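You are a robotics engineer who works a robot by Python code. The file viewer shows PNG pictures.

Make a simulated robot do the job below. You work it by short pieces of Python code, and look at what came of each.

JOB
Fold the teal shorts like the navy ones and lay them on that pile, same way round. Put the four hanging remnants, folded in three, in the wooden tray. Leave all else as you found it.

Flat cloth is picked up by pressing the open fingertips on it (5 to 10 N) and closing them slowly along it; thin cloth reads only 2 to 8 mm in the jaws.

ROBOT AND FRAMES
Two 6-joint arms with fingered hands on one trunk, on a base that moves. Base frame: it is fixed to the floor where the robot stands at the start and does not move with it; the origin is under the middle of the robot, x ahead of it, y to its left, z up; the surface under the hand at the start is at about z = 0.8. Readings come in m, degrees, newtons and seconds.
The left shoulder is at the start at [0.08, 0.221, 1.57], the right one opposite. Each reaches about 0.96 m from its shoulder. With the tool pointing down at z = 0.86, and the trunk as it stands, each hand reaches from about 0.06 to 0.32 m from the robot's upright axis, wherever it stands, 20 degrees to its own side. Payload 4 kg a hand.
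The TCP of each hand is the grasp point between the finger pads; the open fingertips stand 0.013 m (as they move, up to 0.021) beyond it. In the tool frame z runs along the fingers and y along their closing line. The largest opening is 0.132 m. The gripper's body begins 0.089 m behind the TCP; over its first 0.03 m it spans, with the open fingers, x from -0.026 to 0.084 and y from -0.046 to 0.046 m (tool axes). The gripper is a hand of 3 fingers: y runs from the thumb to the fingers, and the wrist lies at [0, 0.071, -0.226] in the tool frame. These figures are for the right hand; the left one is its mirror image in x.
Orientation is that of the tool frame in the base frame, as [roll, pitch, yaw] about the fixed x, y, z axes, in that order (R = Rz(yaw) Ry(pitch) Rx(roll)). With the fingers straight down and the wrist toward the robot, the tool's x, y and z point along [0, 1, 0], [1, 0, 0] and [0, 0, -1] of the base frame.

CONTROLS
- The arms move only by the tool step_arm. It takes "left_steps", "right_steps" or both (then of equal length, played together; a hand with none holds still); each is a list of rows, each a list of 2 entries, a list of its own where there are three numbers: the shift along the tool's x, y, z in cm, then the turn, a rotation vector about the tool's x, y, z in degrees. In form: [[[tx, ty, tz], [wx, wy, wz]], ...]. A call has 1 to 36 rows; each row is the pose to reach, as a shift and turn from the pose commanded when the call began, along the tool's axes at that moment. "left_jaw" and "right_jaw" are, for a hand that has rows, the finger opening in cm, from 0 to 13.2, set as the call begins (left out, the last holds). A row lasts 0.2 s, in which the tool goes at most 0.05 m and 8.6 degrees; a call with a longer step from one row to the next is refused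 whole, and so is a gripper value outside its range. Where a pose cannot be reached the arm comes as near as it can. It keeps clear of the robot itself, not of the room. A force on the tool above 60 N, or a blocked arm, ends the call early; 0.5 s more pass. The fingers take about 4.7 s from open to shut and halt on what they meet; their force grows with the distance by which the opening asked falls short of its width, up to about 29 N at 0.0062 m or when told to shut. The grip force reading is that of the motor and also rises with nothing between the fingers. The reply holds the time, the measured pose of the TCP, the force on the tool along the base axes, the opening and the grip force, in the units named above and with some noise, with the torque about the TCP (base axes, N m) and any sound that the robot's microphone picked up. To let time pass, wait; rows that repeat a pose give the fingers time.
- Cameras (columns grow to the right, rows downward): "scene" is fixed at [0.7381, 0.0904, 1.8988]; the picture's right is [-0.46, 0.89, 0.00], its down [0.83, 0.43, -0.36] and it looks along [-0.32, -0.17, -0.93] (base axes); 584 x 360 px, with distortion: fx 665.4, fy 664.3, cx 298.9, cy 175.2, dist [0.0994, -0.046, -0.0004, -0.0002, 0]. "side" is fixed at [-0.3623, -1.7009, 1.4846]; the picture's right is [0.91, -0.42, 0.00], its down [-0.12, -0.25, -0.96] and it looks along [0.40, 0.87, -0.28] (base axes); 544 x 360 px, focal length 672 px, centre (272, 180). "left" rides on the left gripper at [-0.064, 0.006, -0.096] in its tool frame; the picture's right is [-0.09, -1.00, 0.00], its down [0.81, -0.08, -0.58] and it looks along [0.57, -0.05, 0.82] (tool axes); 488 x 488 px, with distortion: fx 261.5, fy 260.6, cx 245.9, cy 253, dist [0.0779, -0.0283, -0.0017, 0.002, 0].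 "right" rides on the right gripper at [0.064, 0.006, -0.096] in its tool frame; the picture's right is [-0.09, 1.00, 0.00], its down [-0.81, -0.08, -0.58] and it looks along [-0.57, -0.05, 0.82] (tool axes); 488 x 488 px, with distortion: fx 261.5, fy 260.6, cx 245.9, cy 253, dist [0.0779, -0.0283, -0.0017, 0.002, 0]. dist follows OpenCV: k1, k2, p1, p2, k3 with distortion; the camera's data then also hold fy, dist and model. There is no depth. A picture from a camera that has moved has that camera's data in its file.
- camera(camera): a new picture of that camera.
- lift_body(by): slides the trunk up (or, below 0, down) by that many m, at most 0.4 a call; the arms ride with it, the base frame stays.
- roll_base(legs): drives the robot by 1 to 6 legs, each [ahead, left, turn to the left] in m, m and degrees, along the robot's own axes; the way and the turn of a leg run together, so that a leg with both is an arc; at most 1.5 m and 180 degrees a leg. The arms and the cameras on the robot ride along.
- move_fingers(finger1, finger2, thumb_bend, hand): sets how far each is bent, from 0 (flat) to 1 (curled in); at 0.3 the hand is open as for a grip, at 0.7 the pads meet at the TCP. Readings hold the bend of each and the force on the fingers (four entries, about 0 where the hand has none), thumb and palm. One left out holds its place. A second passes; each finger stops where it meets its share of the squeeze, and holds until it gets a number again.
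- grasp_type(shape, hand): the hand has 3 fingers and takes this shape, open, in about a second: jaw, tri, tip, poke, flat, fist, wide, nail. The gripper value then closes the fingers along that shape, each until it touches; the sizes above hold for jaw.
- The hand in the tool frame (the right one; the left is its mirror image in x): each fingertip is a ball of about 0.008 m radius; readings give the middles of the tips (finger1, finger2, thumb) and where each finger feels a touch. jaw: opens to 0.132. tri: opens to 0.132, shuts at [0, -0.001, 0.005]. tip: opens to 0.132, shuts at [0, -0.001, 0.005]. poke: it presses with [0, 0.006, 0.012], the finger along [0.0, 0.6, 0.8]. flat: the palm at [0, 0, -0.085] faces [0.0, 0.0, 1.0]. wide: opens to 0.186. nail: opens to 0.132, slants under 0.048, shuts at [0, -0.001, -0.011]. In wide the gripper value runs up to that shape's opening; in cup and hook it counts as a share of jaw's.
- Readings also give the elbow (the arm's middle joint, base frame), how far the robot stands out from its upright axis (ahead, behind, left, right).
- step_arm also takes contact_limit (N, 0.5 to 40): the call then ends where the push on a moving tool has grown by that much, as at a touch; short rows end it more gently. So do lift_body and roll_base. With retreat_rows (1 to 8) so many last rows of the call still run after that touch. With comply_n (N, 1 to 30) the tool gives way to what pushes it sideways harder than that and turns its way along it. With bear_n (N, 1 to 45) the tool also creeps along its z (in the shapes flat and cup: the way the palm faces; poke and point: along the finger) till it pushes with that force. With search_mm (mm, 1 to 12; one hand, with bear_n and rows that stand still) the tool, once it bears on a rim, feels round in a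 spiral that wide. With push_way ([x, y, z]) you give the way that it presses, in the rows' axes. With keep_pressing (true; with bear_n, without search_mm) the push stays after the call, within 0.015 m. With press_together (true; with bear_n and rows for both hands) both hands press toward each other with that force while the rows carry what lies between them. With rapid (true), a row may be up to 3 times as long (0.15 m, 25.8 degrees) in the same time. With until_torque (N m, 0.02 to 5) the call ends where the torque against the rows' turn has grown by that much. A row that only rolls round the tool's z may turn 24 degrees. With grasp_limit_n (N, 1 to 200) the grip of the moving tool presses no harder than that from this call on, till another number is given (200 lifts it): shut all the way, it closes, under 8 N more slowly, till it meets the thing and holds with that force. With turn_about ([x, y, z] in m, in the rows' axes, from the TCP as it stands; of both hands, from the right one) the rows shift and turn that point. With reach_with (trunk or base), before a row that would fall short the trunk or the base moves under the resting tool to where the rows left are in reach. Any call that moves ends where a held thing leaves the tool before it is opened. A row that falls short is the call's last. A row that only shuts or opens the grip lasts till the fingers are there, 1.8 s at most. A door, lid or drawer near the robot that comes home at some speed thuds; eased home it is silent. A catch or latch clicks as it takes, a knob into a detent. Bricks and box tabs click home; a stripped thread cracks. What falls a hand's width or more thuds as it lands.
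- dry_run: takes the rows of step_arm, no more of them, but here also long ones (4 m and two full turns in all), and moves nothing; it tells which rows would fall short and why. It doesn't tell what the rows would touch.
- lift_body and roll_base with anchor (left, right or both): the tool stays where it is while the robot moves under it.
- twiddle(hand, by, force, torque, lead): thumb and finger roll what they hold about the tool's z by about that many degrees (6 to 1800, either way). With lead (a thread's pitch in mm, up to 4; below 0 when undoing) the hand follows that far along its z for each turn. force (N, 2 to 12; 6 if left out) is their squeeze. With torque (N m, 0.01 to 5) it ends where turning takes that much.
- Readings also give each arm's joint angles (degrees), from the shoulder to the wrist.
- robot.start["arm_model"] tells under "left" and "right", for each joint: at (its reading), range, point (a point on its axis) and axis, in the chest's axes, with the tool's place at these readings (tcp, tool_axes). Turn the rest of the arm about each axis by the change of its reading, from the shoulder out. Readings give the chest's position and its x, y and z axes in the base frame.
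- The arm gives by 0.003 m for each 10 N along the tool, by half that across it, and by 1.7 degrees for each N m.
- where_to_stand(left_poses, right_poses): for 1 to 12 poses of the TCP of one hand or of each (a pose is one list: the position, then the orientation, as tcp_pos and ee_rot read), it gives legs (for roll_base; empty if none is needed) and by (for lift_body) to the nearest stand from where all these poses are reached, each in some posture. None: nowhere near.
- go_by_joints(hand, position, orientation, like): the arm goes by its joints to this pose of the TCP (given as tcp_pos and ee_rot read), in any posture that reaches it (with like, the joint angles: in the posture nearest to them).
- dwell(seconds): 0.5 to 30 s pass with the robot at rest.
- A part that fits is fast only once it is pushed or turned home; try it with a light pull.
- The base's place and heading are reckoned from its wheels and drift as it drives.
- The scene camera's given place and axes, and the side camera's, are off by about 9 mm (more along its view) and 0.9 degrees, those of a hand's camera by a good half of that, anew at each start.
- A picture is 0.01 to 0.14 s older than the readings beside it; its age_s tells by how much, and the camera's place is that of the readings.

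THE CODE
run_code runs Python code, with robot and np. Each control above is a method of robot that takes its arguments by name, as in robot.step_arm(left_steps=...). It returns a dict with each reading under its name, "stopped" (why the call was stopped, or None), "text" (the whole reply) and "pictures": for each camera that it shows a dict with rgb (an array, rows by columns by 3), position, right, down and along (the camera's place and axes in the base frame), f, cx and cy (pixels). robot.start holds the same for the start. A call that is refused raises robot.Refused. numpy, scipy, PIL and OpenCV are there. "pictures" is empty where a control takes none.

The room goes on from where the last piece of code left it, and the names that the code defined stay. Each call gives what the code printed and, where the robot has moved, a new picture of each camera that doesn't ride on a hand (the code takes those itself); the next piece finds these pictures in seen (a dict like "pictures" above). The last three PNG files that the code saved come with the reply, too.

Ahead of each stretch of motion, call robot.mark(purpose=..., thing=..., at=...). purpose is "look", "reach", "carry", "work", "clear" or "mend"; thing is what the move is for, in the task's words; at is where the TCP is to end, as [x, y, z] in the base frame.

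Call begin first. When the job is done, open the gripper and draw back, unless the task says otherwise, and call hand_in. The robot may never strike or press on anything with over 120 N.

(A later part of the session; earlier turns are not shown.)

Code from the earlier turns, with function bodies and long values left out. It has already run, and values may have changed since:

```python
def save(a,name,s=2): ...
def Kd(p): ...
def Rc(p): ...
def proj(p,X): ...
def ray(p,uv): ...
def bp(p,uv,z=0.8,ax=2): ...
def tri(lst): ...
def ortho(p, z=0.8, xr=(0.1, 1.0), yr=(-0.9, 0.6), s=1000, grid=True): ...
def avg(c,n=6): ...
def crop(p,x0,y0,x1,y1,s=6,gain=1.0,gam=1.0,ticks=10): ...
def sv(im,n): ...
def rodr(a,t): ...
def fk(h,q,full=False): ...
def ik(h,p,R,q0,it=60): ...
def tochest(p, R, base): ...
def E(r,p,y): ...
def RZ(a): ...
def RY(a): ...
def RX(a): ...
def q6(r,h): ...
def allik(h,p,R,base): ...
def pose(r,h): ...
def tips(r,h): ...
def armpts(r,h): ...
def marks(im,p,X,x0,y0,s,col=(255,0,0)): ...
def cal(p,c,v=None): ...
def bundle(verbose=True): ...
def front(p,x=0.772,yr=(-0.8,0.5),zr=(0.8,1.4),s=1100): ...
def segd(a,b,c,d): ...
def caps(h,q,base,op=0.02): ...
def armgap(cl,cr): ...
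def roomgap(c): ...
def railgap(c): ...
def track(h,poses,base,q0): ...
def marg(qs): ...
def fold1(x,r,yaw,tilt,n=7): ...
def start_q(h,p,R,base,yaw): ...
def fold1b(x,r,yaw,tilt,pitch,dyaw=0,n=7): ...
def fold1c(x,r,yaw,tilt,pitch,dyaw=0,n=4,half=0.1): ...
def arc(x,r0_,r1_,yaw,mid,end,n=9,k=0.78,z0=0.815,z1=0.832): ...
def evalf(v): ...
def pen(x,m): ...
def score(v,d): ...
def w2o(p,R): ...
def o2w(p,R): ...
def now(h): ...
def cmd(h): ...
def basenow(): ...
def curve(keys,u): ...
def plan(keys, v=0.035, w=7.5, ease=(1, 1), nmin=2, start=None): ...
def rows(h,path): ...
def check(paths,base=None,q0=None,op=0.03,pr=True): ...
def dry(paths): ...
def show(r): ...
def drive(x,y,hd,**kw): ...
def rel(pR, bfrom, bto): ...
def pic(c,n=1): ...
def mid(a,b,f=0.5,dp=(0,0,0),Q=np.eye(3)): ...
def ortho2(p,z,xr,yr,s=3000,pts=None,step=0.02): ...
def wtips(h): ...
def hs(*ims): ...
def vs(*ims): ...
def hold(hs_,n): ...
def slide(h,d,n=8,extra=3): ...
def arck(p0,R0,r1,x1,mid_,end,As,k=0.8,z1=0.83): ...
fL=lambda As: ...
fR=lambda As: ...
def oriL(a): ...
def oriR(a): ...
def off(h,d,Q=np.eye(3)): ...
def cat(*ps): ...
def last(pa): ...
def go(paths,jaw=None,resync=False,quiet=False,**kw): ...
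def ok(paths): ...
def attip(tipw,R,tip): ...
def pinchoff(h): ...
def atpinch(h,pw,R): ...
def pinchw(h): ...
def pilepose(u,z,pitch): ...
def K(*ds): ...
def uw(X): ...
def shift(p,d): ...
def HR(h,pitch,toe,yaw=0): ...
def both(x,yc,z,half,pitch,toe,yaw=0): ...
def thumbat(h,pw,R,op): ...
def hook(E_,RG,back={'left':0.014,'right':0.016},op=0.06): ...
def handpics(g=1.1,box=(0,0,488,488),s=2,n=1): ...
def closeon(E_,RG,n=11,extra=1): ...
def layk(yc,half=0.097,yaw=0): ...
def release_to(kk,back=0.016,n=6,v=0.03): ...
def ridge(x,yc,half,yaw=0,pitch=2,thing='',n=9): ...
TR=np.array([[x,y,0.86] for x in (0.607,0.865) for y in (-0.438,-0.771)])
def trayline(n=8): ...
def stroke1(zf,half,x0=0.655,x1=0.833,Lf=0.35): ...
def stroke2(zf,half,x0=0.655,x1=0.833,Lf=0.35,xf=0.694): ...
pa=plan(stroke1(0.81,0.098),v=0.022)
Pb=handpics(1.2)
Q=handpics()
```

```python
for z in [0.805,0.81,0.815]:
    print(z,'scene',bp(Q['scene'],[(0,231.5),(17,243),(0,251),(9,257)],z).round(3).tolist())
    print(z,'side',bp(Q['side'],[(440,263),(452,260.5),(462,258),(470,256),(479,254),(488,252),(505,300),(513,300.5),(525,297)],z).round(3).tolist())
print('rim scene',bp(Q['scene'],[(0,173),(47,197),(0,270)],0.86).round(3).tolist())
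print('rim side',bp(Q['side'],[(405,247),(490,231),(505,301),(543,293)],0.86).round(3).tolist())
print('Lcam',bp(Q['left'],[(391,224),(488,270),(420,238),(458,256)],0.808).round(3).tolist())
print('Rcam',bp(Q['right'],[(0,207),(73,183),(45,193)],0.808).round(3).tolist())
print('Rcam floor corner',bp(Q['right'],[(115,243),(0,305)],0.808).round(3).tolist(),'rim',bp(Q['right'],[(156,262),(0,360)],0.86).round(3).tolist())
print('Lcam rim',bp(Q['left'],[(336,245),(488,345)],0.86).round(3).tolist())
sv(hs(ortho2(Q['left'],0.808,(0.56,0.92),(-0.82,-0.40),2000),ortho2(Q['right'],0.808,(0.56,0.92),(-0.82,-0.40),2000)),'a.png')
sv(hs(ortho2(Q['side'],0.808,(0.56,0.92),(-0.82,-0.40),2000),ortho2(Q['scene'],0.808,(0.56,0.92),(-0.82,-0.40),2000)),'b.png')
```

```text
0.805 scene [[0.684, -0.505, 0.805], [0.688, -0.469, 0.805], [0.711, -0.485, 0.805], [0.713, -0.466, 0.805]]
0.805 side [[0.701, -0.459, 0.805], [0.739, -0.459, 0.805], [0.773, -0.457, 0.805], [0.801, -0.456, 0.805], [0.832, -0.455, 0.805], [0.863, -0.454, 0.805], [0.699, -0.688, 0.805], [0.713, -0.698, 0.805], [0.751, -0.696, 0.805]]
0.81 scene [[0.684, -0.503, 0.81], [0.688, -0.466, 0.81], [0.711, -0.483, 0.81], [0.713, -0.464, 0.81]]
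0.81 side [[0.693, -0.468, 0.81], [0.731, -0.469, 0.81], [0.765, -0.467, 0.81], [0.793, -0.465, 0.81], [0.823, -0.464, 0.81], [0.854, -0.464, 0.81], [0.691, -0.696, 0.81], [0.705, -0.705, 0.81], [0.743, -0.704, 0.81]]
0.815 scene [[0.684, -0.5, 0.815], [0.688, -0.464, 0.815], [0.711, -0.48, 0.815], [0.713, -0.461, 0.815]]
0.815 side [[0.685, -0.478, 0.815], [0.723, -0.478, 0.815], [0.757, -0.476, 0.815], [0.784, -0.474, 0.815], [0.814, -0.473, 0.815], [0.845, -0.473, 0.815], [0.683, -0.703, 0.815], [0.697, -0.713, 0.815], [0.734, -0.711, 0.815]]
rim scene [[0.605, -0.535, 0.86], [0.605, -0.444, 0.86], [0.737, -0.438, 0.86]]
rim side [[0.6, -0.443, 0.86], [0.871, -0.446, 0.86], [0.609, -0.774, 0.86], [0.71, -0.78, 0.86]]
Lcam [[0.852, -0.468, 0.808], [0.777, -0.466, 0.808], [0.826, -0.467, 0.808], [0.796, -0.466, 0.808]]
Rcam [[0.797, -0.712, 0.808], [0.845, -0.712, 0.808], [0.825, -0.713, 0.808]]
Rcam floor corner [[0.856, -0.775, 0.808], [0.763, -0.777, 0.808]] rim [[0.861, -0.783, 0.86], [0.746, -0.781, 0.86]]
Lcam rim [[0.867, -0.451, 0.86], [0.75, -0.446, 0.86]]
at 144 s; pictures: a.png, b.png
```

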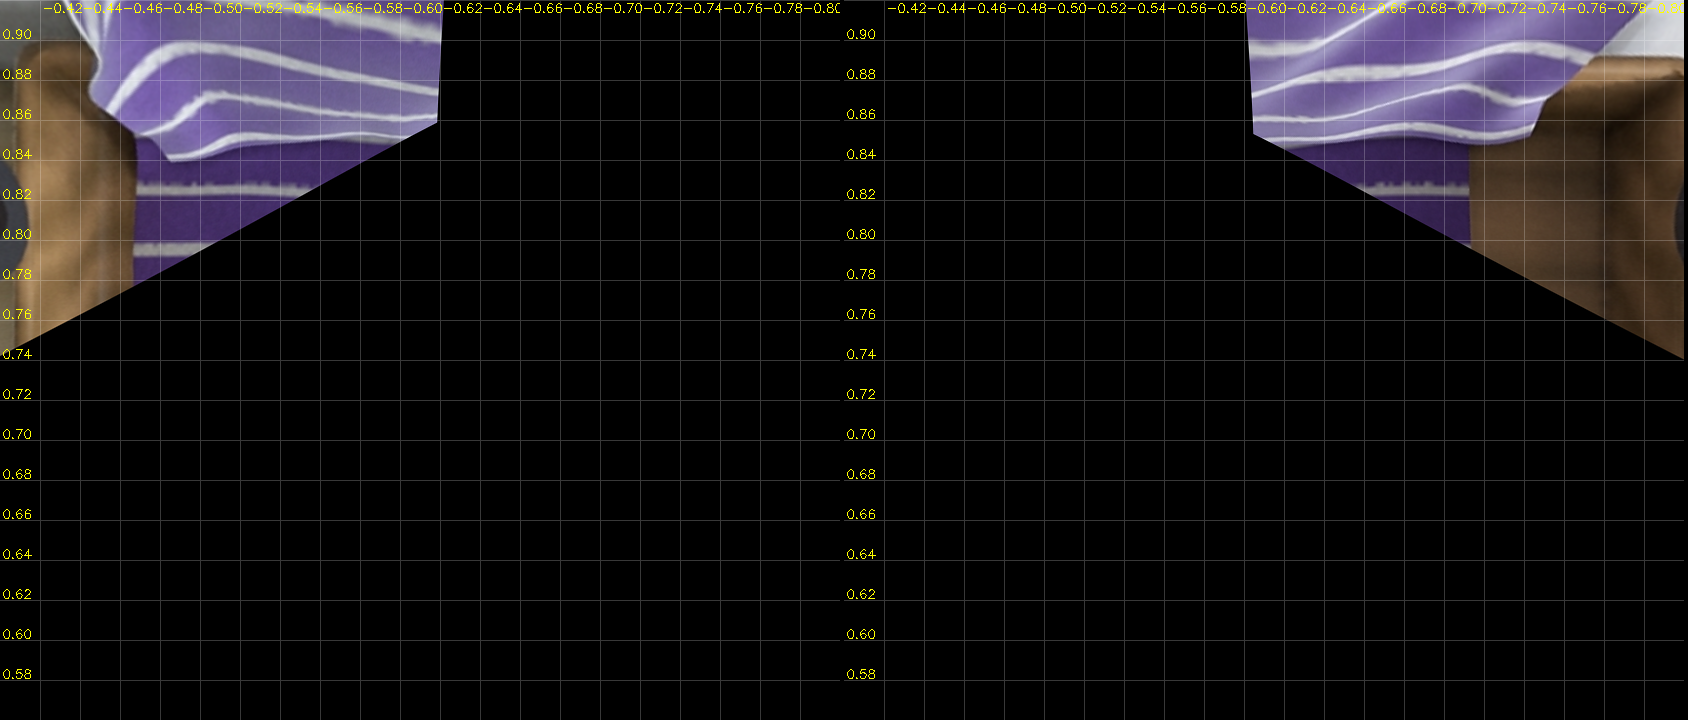

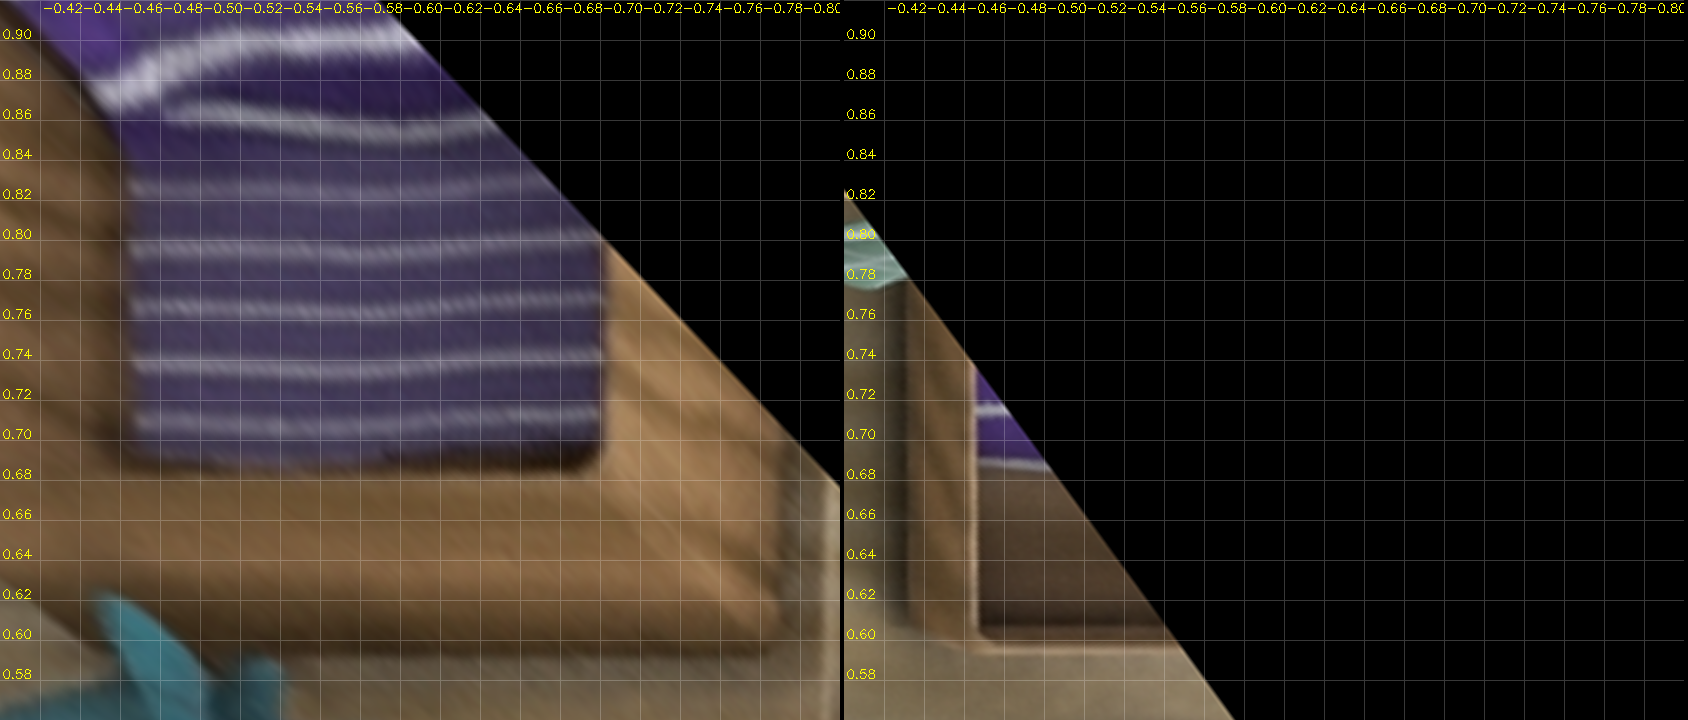

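```python
print(tri([(Q['left'],(415,210)),(Q['side'],(489,250))]))
print(tri([(Q['left'],(365,234)),(Q['side'],(491,229))]))
for z in [0.83,0.84,0.85,0.86]:
    print(z,bp(Q['left'],[(415,210)],z).round(3),bp(Q['right'],[(100,214)],z).round(3))
print(Q['left']['position'],Q['right']['position'])
kk=K(both(0.822,-0.603,0.963,0.098,50,0),both(0.768,-0.597,0.905,0.098,43,0),both(0.712,-0.595,0.852,0.098,35,0))
pa=plan(kk,v=0.02); check(pa,op=0.0); print(ok(pa))
```

```text
(array([ 0.83050105, -0.49385269,  0.83055113]), [0.0023, 0.0023])
(array([ 0.83511527, -0.48647354,  0.88496428]), [0.0006, 0.0006])
0.83 [[ 0.832 -0.495  0.83 ]] [[ 0.846 -0.734  0.83 ]]
0.84 [[ 0.829 -0.499  0.84 ]] [[ 0.842 -0.73   0.84 ]]
0.85 [[ 0.826 -0.502  0.85 ]] [[ 0.838 -0.726  0.85 ]]
0.86 [[ 0.822 -0.506  0.86 ]] [[ 0.834 -0.723  0.86 ]]
[ 0.75815166 -0.57572049  1.05426627] [ 0.76109435 -0.6472471   1.04919555]
left n 12 err 0.0002 margin 31 |q5|min 80 elbow min 59 max dq 1 end [-20.0, 20.0, 59.0, 2.0, -84.0, 20.0]
right n 12 err 0.0001 margin 29 |q5|min 82 elbow min 66 max dq 2 end [-10.0, 16.0, 66.0, 1.0, -86.0, 10.0]
armgap 0.014 room 0.090 rail -0.033
True
at 144 s; pictures: scene, side
```

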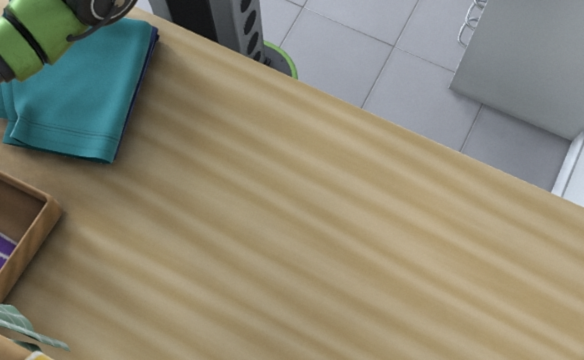

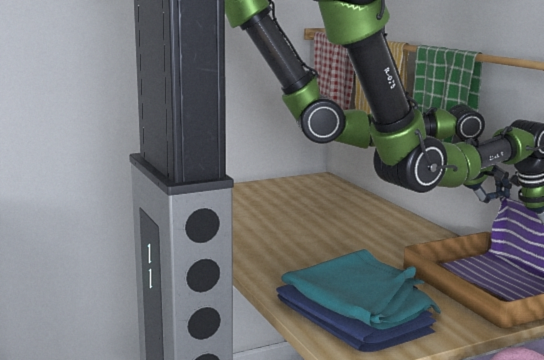

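```python
kk=K(both(0.828,-0.592,0.978,0.098,52,0),both(0.812,-0.589,0.955,0.098,49,0),both(0.763,-0.589,0.902,0.098,43,0),both(0.712,-0.589,0.851,0.098,35,0))
pa=plan(kk,v=0.02); check(pa,op=0.0); assert ok(pa)
robot.mark(purpose='work',thing='purple remnant',at=[0.712,-0.491,0.851])
go(pa)
Q=handpics()
sv(hs(crop(Q['scene'],0,120,140,320,5,1.2),crop(Q['side'],380,170,544,330,6,1.2)),'b.png')
```

```text
left n 12 err 0.0002 margin 31 |q5|min 80 elbow min 60 max dq 1 end [-19.0, 20.0, 60.0, 2.0, -84.0, 19.0]
right n 12 err 0.0001 margin 29 |q5|min 82 elbow min 65 max dq 1 end [-10.0, 16.0, 65.0, 1.0, -86.0, 10.0]
armgap 0.014 room 0.090 rail -0.033
t 146.9 stopped None base [0.091, -0.5576, -0.0] chest z 1.5152
  left [0.7109, -0.4904, 0.8518] [145.0, 0.2, 90.2] F [2.3, -0.8, 0.9] w 0.0 gf 28.8 ff [0.0, 0.1, 0.0, 0.1, 0.0, 0.0] tips [[-0.0116, 0.0021, 0.0044], [0.012, -0.0014, 0.0028], [-0.0004, -0.0031, 0.0013]] q [-19.0, 19.0, 62.0, 2.0, -85.0, 19.0]
  right [0.711, -0.6868, 0.8517] [144.9, 0.2, 89.9] F [-2.1, 0.9, 1.3] w 0.0 gf 28.6 ff [0.1, 0.0, 0.0, 0.1, 0.1, 0.0] tips [[0.0122, 0.0015, 0.0036], [-0.0123, 0.0018, 0.0048], [-0.0002, -0.0048, 0.0017]] q [-11.0, 15.0, 67.0, 1.0, -87.0, 11.0]
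   ["left joints allow a turn about the tool's z of: [330.0, -310.0]", "right joints allow a turn about the tool's z of: [150.0, -190.0]"]
at 147 s; pictures: scene, side, a.png, b.png
```

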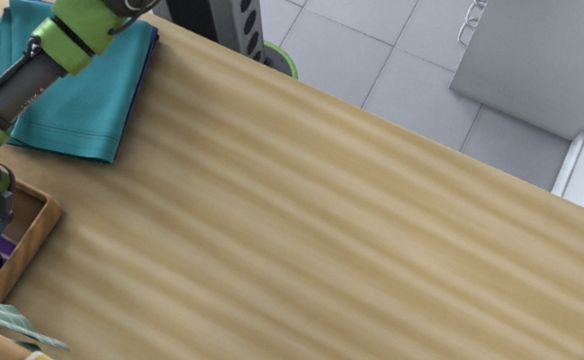

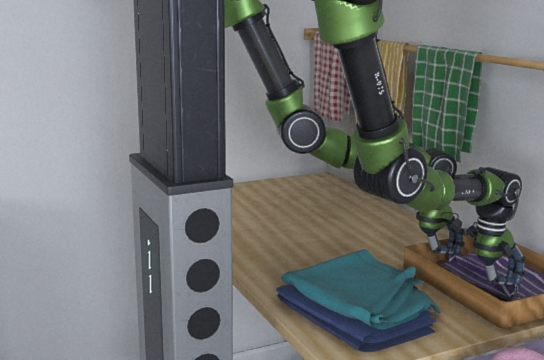

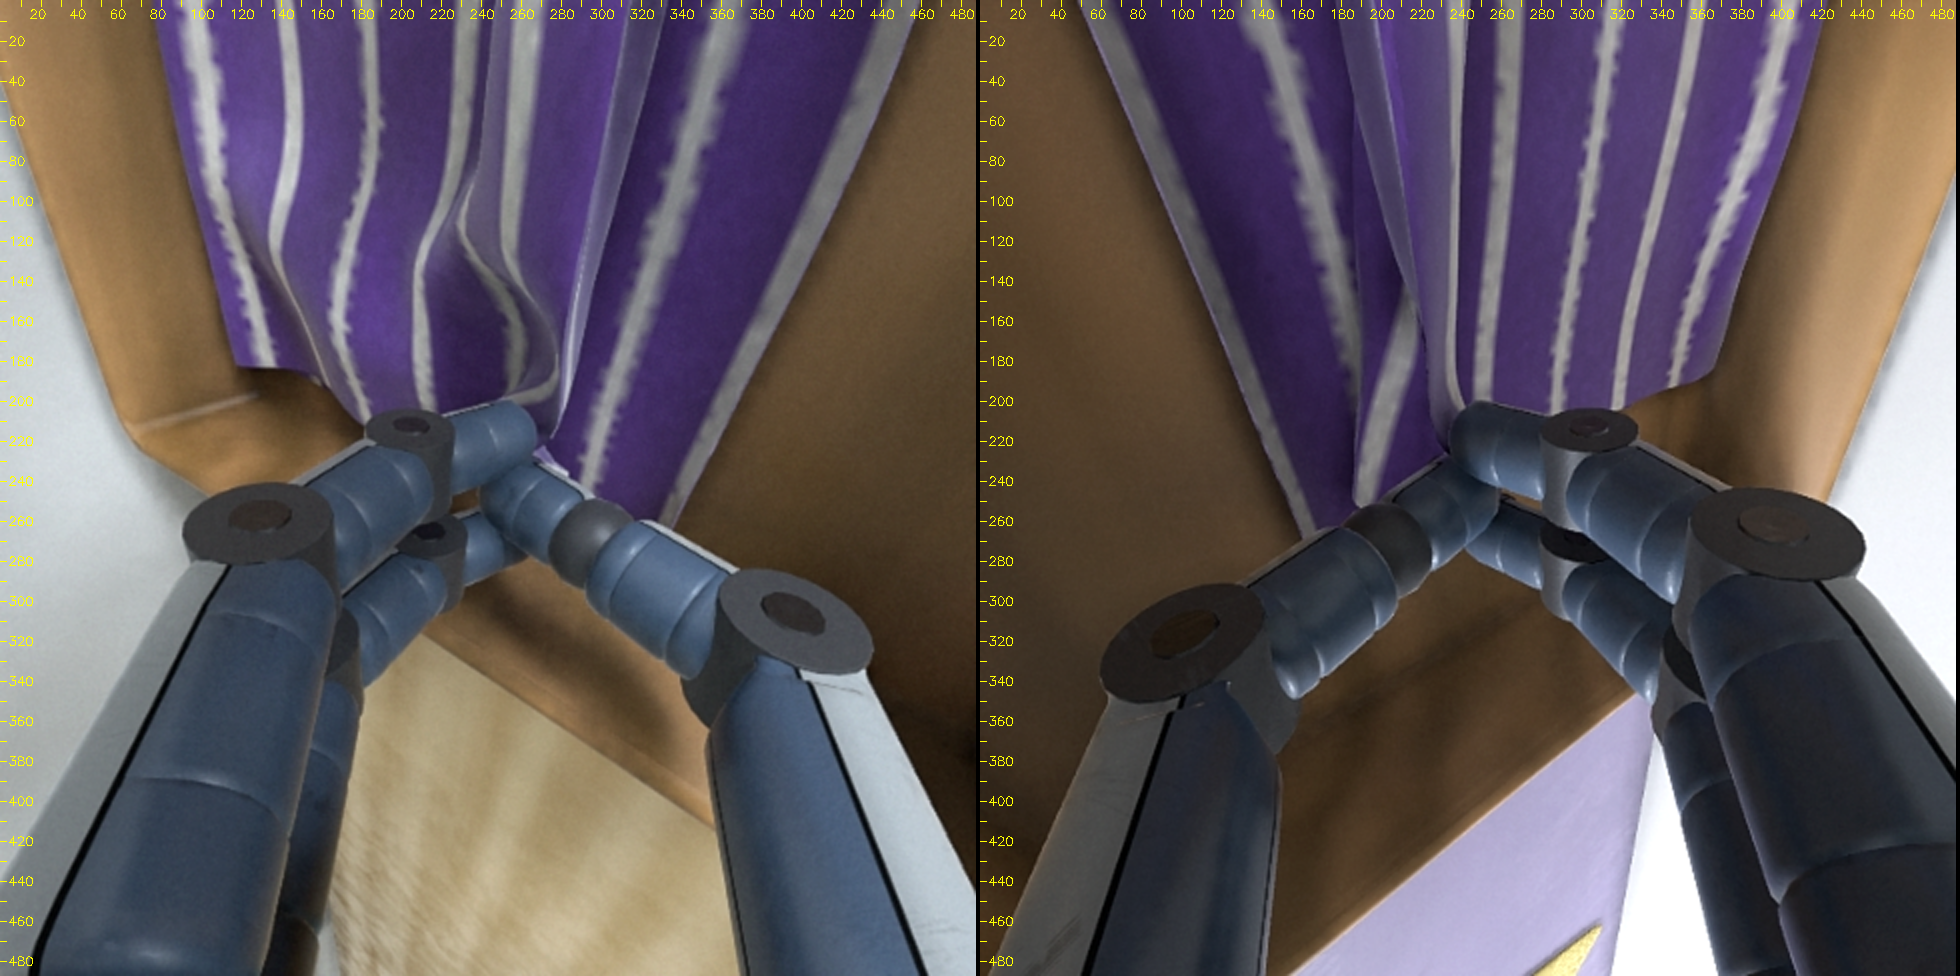

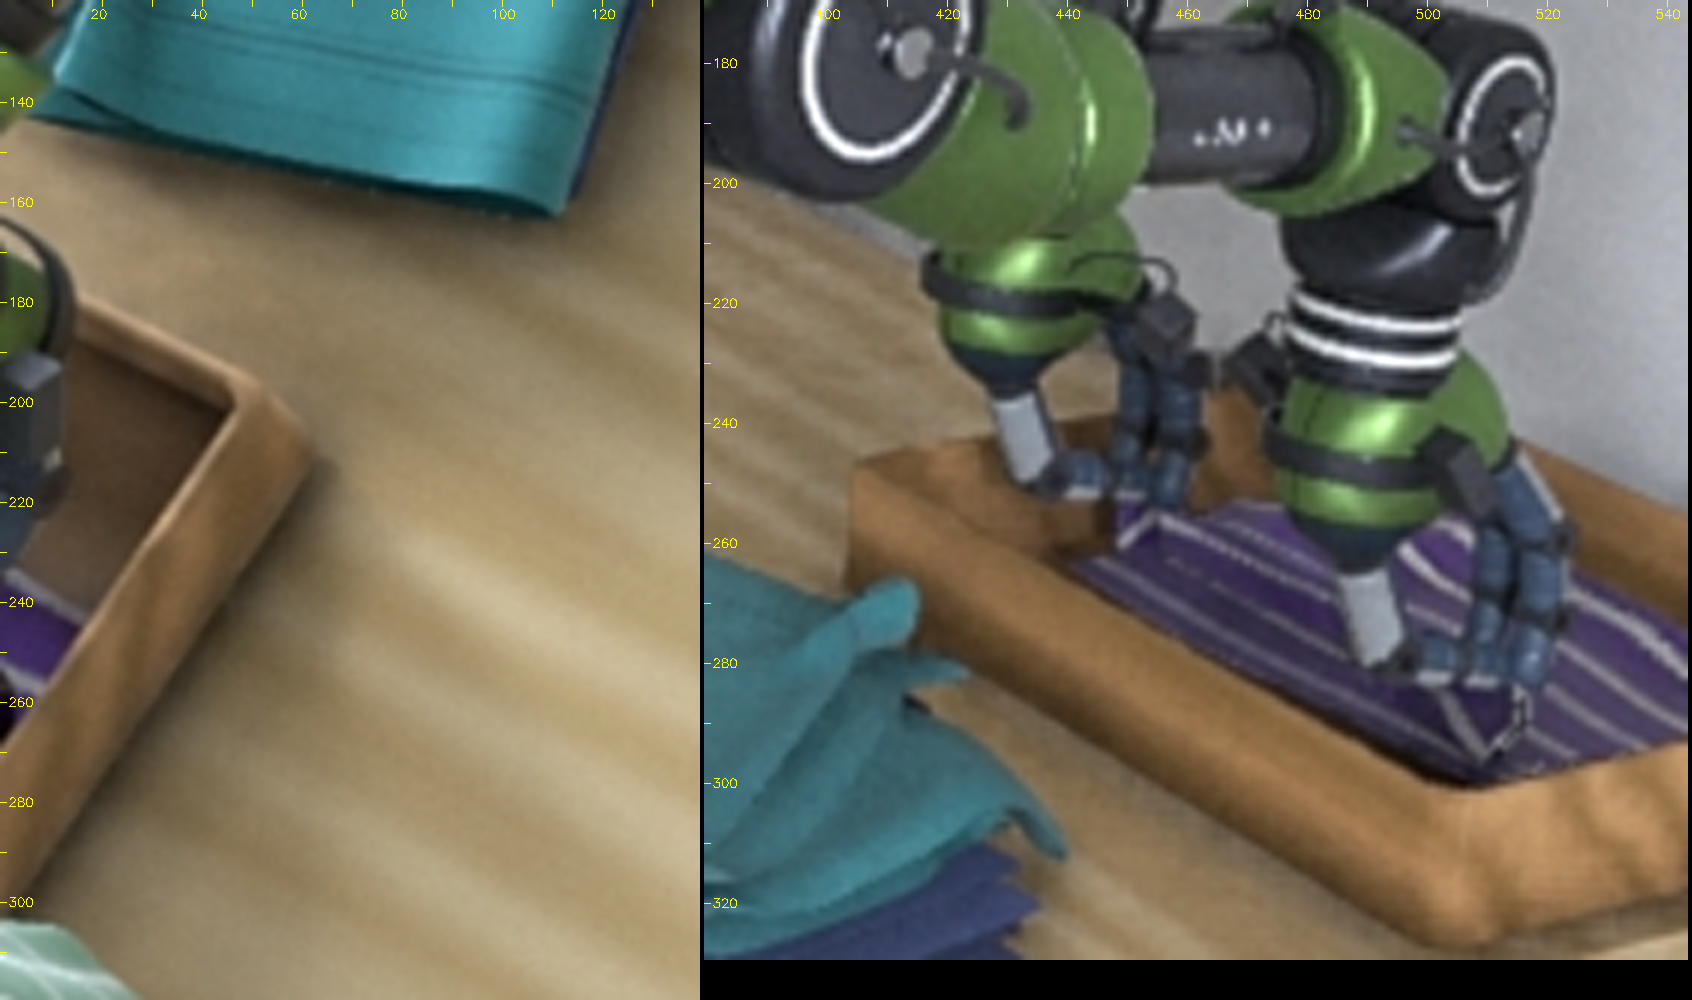

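```python
sv(hs(ortho2(Q['left'],0.82,(0.62,0.90),(-0.78,-0.42),2600),ortho2(Q['right'],0.82,(0.62,0.90),(-0.78,-0.42),2600)),'a.png')
sv(crop(Q['side'],430,235,544,310,12,1.3),'b.png')
print(bp(Q['side'],[(510,296),(515,289),(501,284)],-0.71,1).round(3),bp(Q['side'],[(449,260),(455,255)],-0.47,1).round(3))
```

```text
[[ 0.69  -0.71   0.826]
 [ 0.702 -0.71   0.841]
 [ 0.659 -0.71   0.861]] [[ 0.72  -0.47   0.814]
 [ 0.738 -0.47   0.824]]
at 147 s; pictures: a.png, b.png
```

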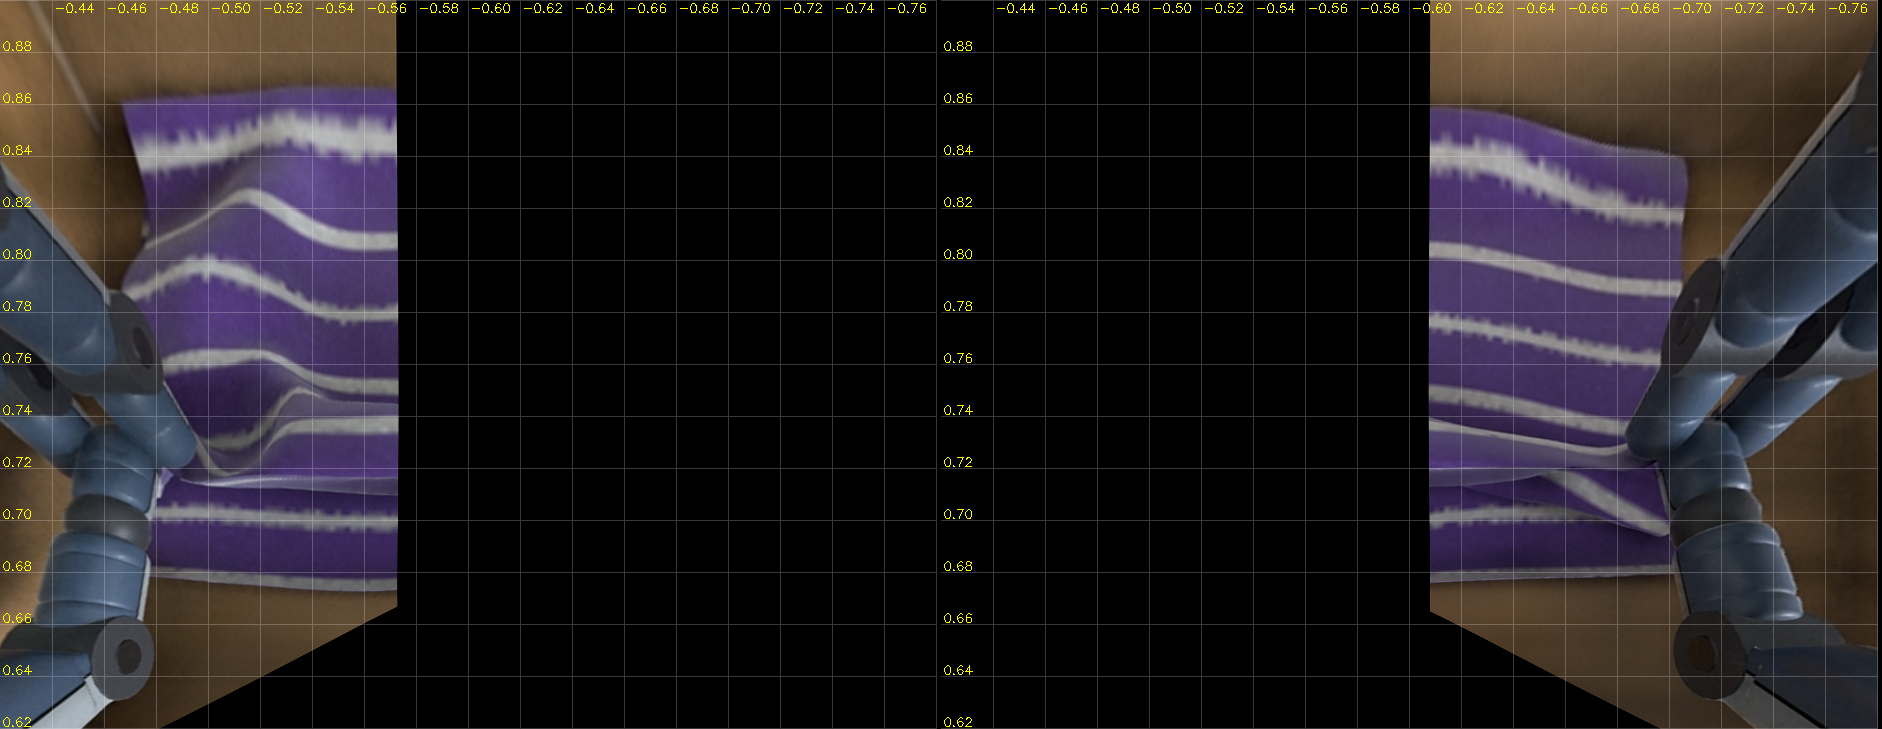

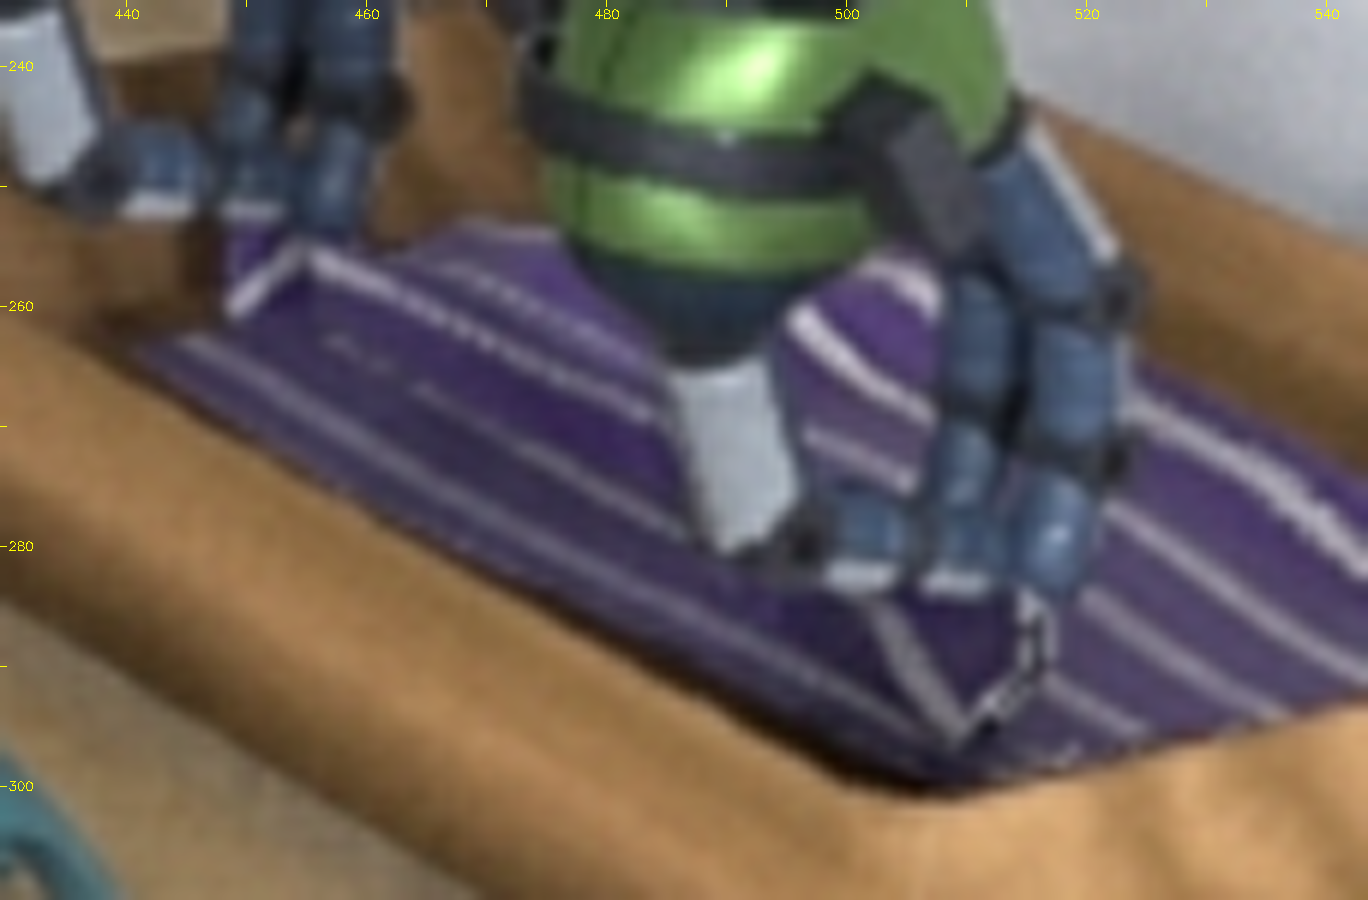

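```python
p,R=now('right')
for uv in [(486.5,277),(490,280),(497,283),(485.5,266),(508,284),(517,284)]:
    X=bp(Q['side'],[uv],p[1],1)[0]; print(uv,X.round(3),(R.T@(X-p)).round(3))
print(proj(Q['side'],wtips('right')).round(1))
kk=K(both(0.697,-0.589,0.842,0.098,31,0),both(0.683,-0.589,0.836,0.098,27,0))
pa=plan(kk,v=0.012); check(pa,op=0.0); print(ok(pa))
```

```text
(486.5, 277) [ 0.638 -0.687  0.872] [-0.    -0.048 -0.059]
(490, 280) [ 0.649 -0.687  0.863] [-0.    -0.044 -0.045]
(497, 283) [ 0.671 -0.687  0.851] [-0.    -0.033 -0.023]
(485.5, 266) [ 0.632 -0.687  0.899] [-0.    -0.037 -0.084]
(508, 284) [ 0.704 -0.687  0.842] [ 0.    -0.011  0.004]
(517, 284) [ 0.731 -0.687  0.837] [0.    0.008 0.024]
[[507.8 278.2]
 [516.2 282.6]
 [509.7 281.6]]
left n 5 err 0.0001 margin 25 |q5|min 85 elbow min 57 max dq 2 end [-19.0, 21.0, 57.0, 4.0, -90.0, 19.0]
right n 5 err 0.0002 margin 23 |q5|min 87 elbow min 63 max dq 2 end [-10.0, 17.0, 63.0, 2.0, -92.0, 10.0]
armgap 0.014 room 0.092 rail 0.060
True
at 147 s; pictures: scene, side
```

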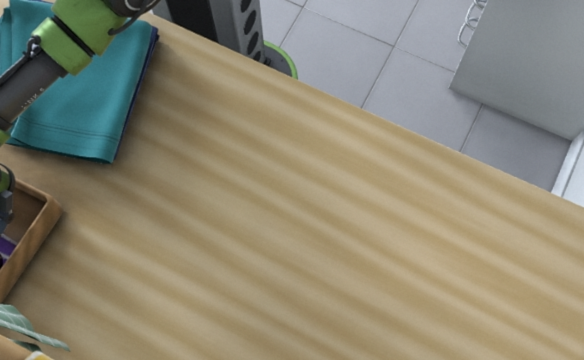

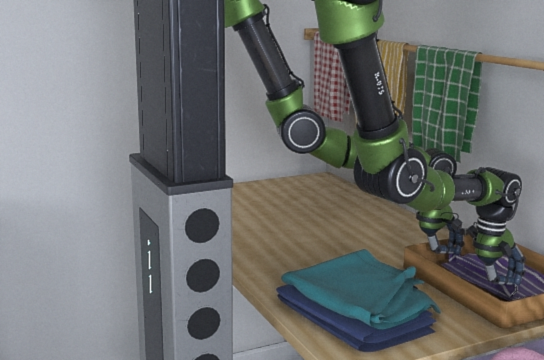

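```python
kk=K(both(0.697,-0.589,0.842,0.099,29,0),both(0.683,-0.589,0.835,0.099,24,0))
pa=plan(kk,v=0.012); check(pa,op=0.0); assert ok(pa)
robot.mark(purpose='work',thing='purple remnant',at=[0.683,-0.49,0.835])
go(pa)
Q=handpics()
sv(hs(ortho2(Q['left'],0.82,(0.60,0.90),(-0.78,-0.42),2600),ortho2(Q['right'],0.82,(0.60,0.90),(-0.78,-0.42),2600)),'c.png')
sv(crop(Q['side'],400,225,544,320,10,1.3),'b.png')
```

```text
left n 5 err 0.0000 margin 23 |q5|min 85 elbow min 53 max dq 2 end [-18.0, 23.0, 53.0, 5.0, -92.0, 18.0]
right n 5 err 0.0000 margin 21 |q5|min 87 elbow min 59 max dq 3 end [-10.0, 19.0, 59.0, 3.0, -94.0, 10.0]
armgap 0.015 room 0.093 rail 0.048
t 148.6 stopped None base [0.091, -0.5576, -0.0] chest z 1.5152
  left [0.6821, -0.4896, 0.8364] [155.7, 0.0, 90.2] F [2.3, -2.0, 1.2] w 0.0 gf 29.2 ff [0.0, 0.1, 0.0, 0.0, 0.0, 0.0] tips [[-0.0116, 0.0021, 0.0044], [0.012, -0.0014, 0.0028], [-0.0004, -0.0031, 0.0013]] q [-18.0, 22.0, 56.0, 5.0, -93.0, 18.0]
  right [0.6814, -0.6871, 0.8355] [155.9, 0.1, 90.0] F [-1.3, 1.8, 0.9] w 0.0 gf 28.9 ff [0.1, 0.0, 0.0, 0.0, 0.0, 0.0] tips [[0.0119, 0.0037, 0.0051], [-0.0123, 0.0018, 0.0048], [-0.0002, -0.0048, 0.0017]] q [-10.0, 18.0, 61.0, 3.0, -95.0, 10.0]
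   ["left joints allow a turn about the tool's z of: [190.0, -140.0]", "right joints allow a turn about the tool's z of: [150.0, -180.0]"]
at 149 s; pictures: scene, side, a.png, c.png, b.png
```

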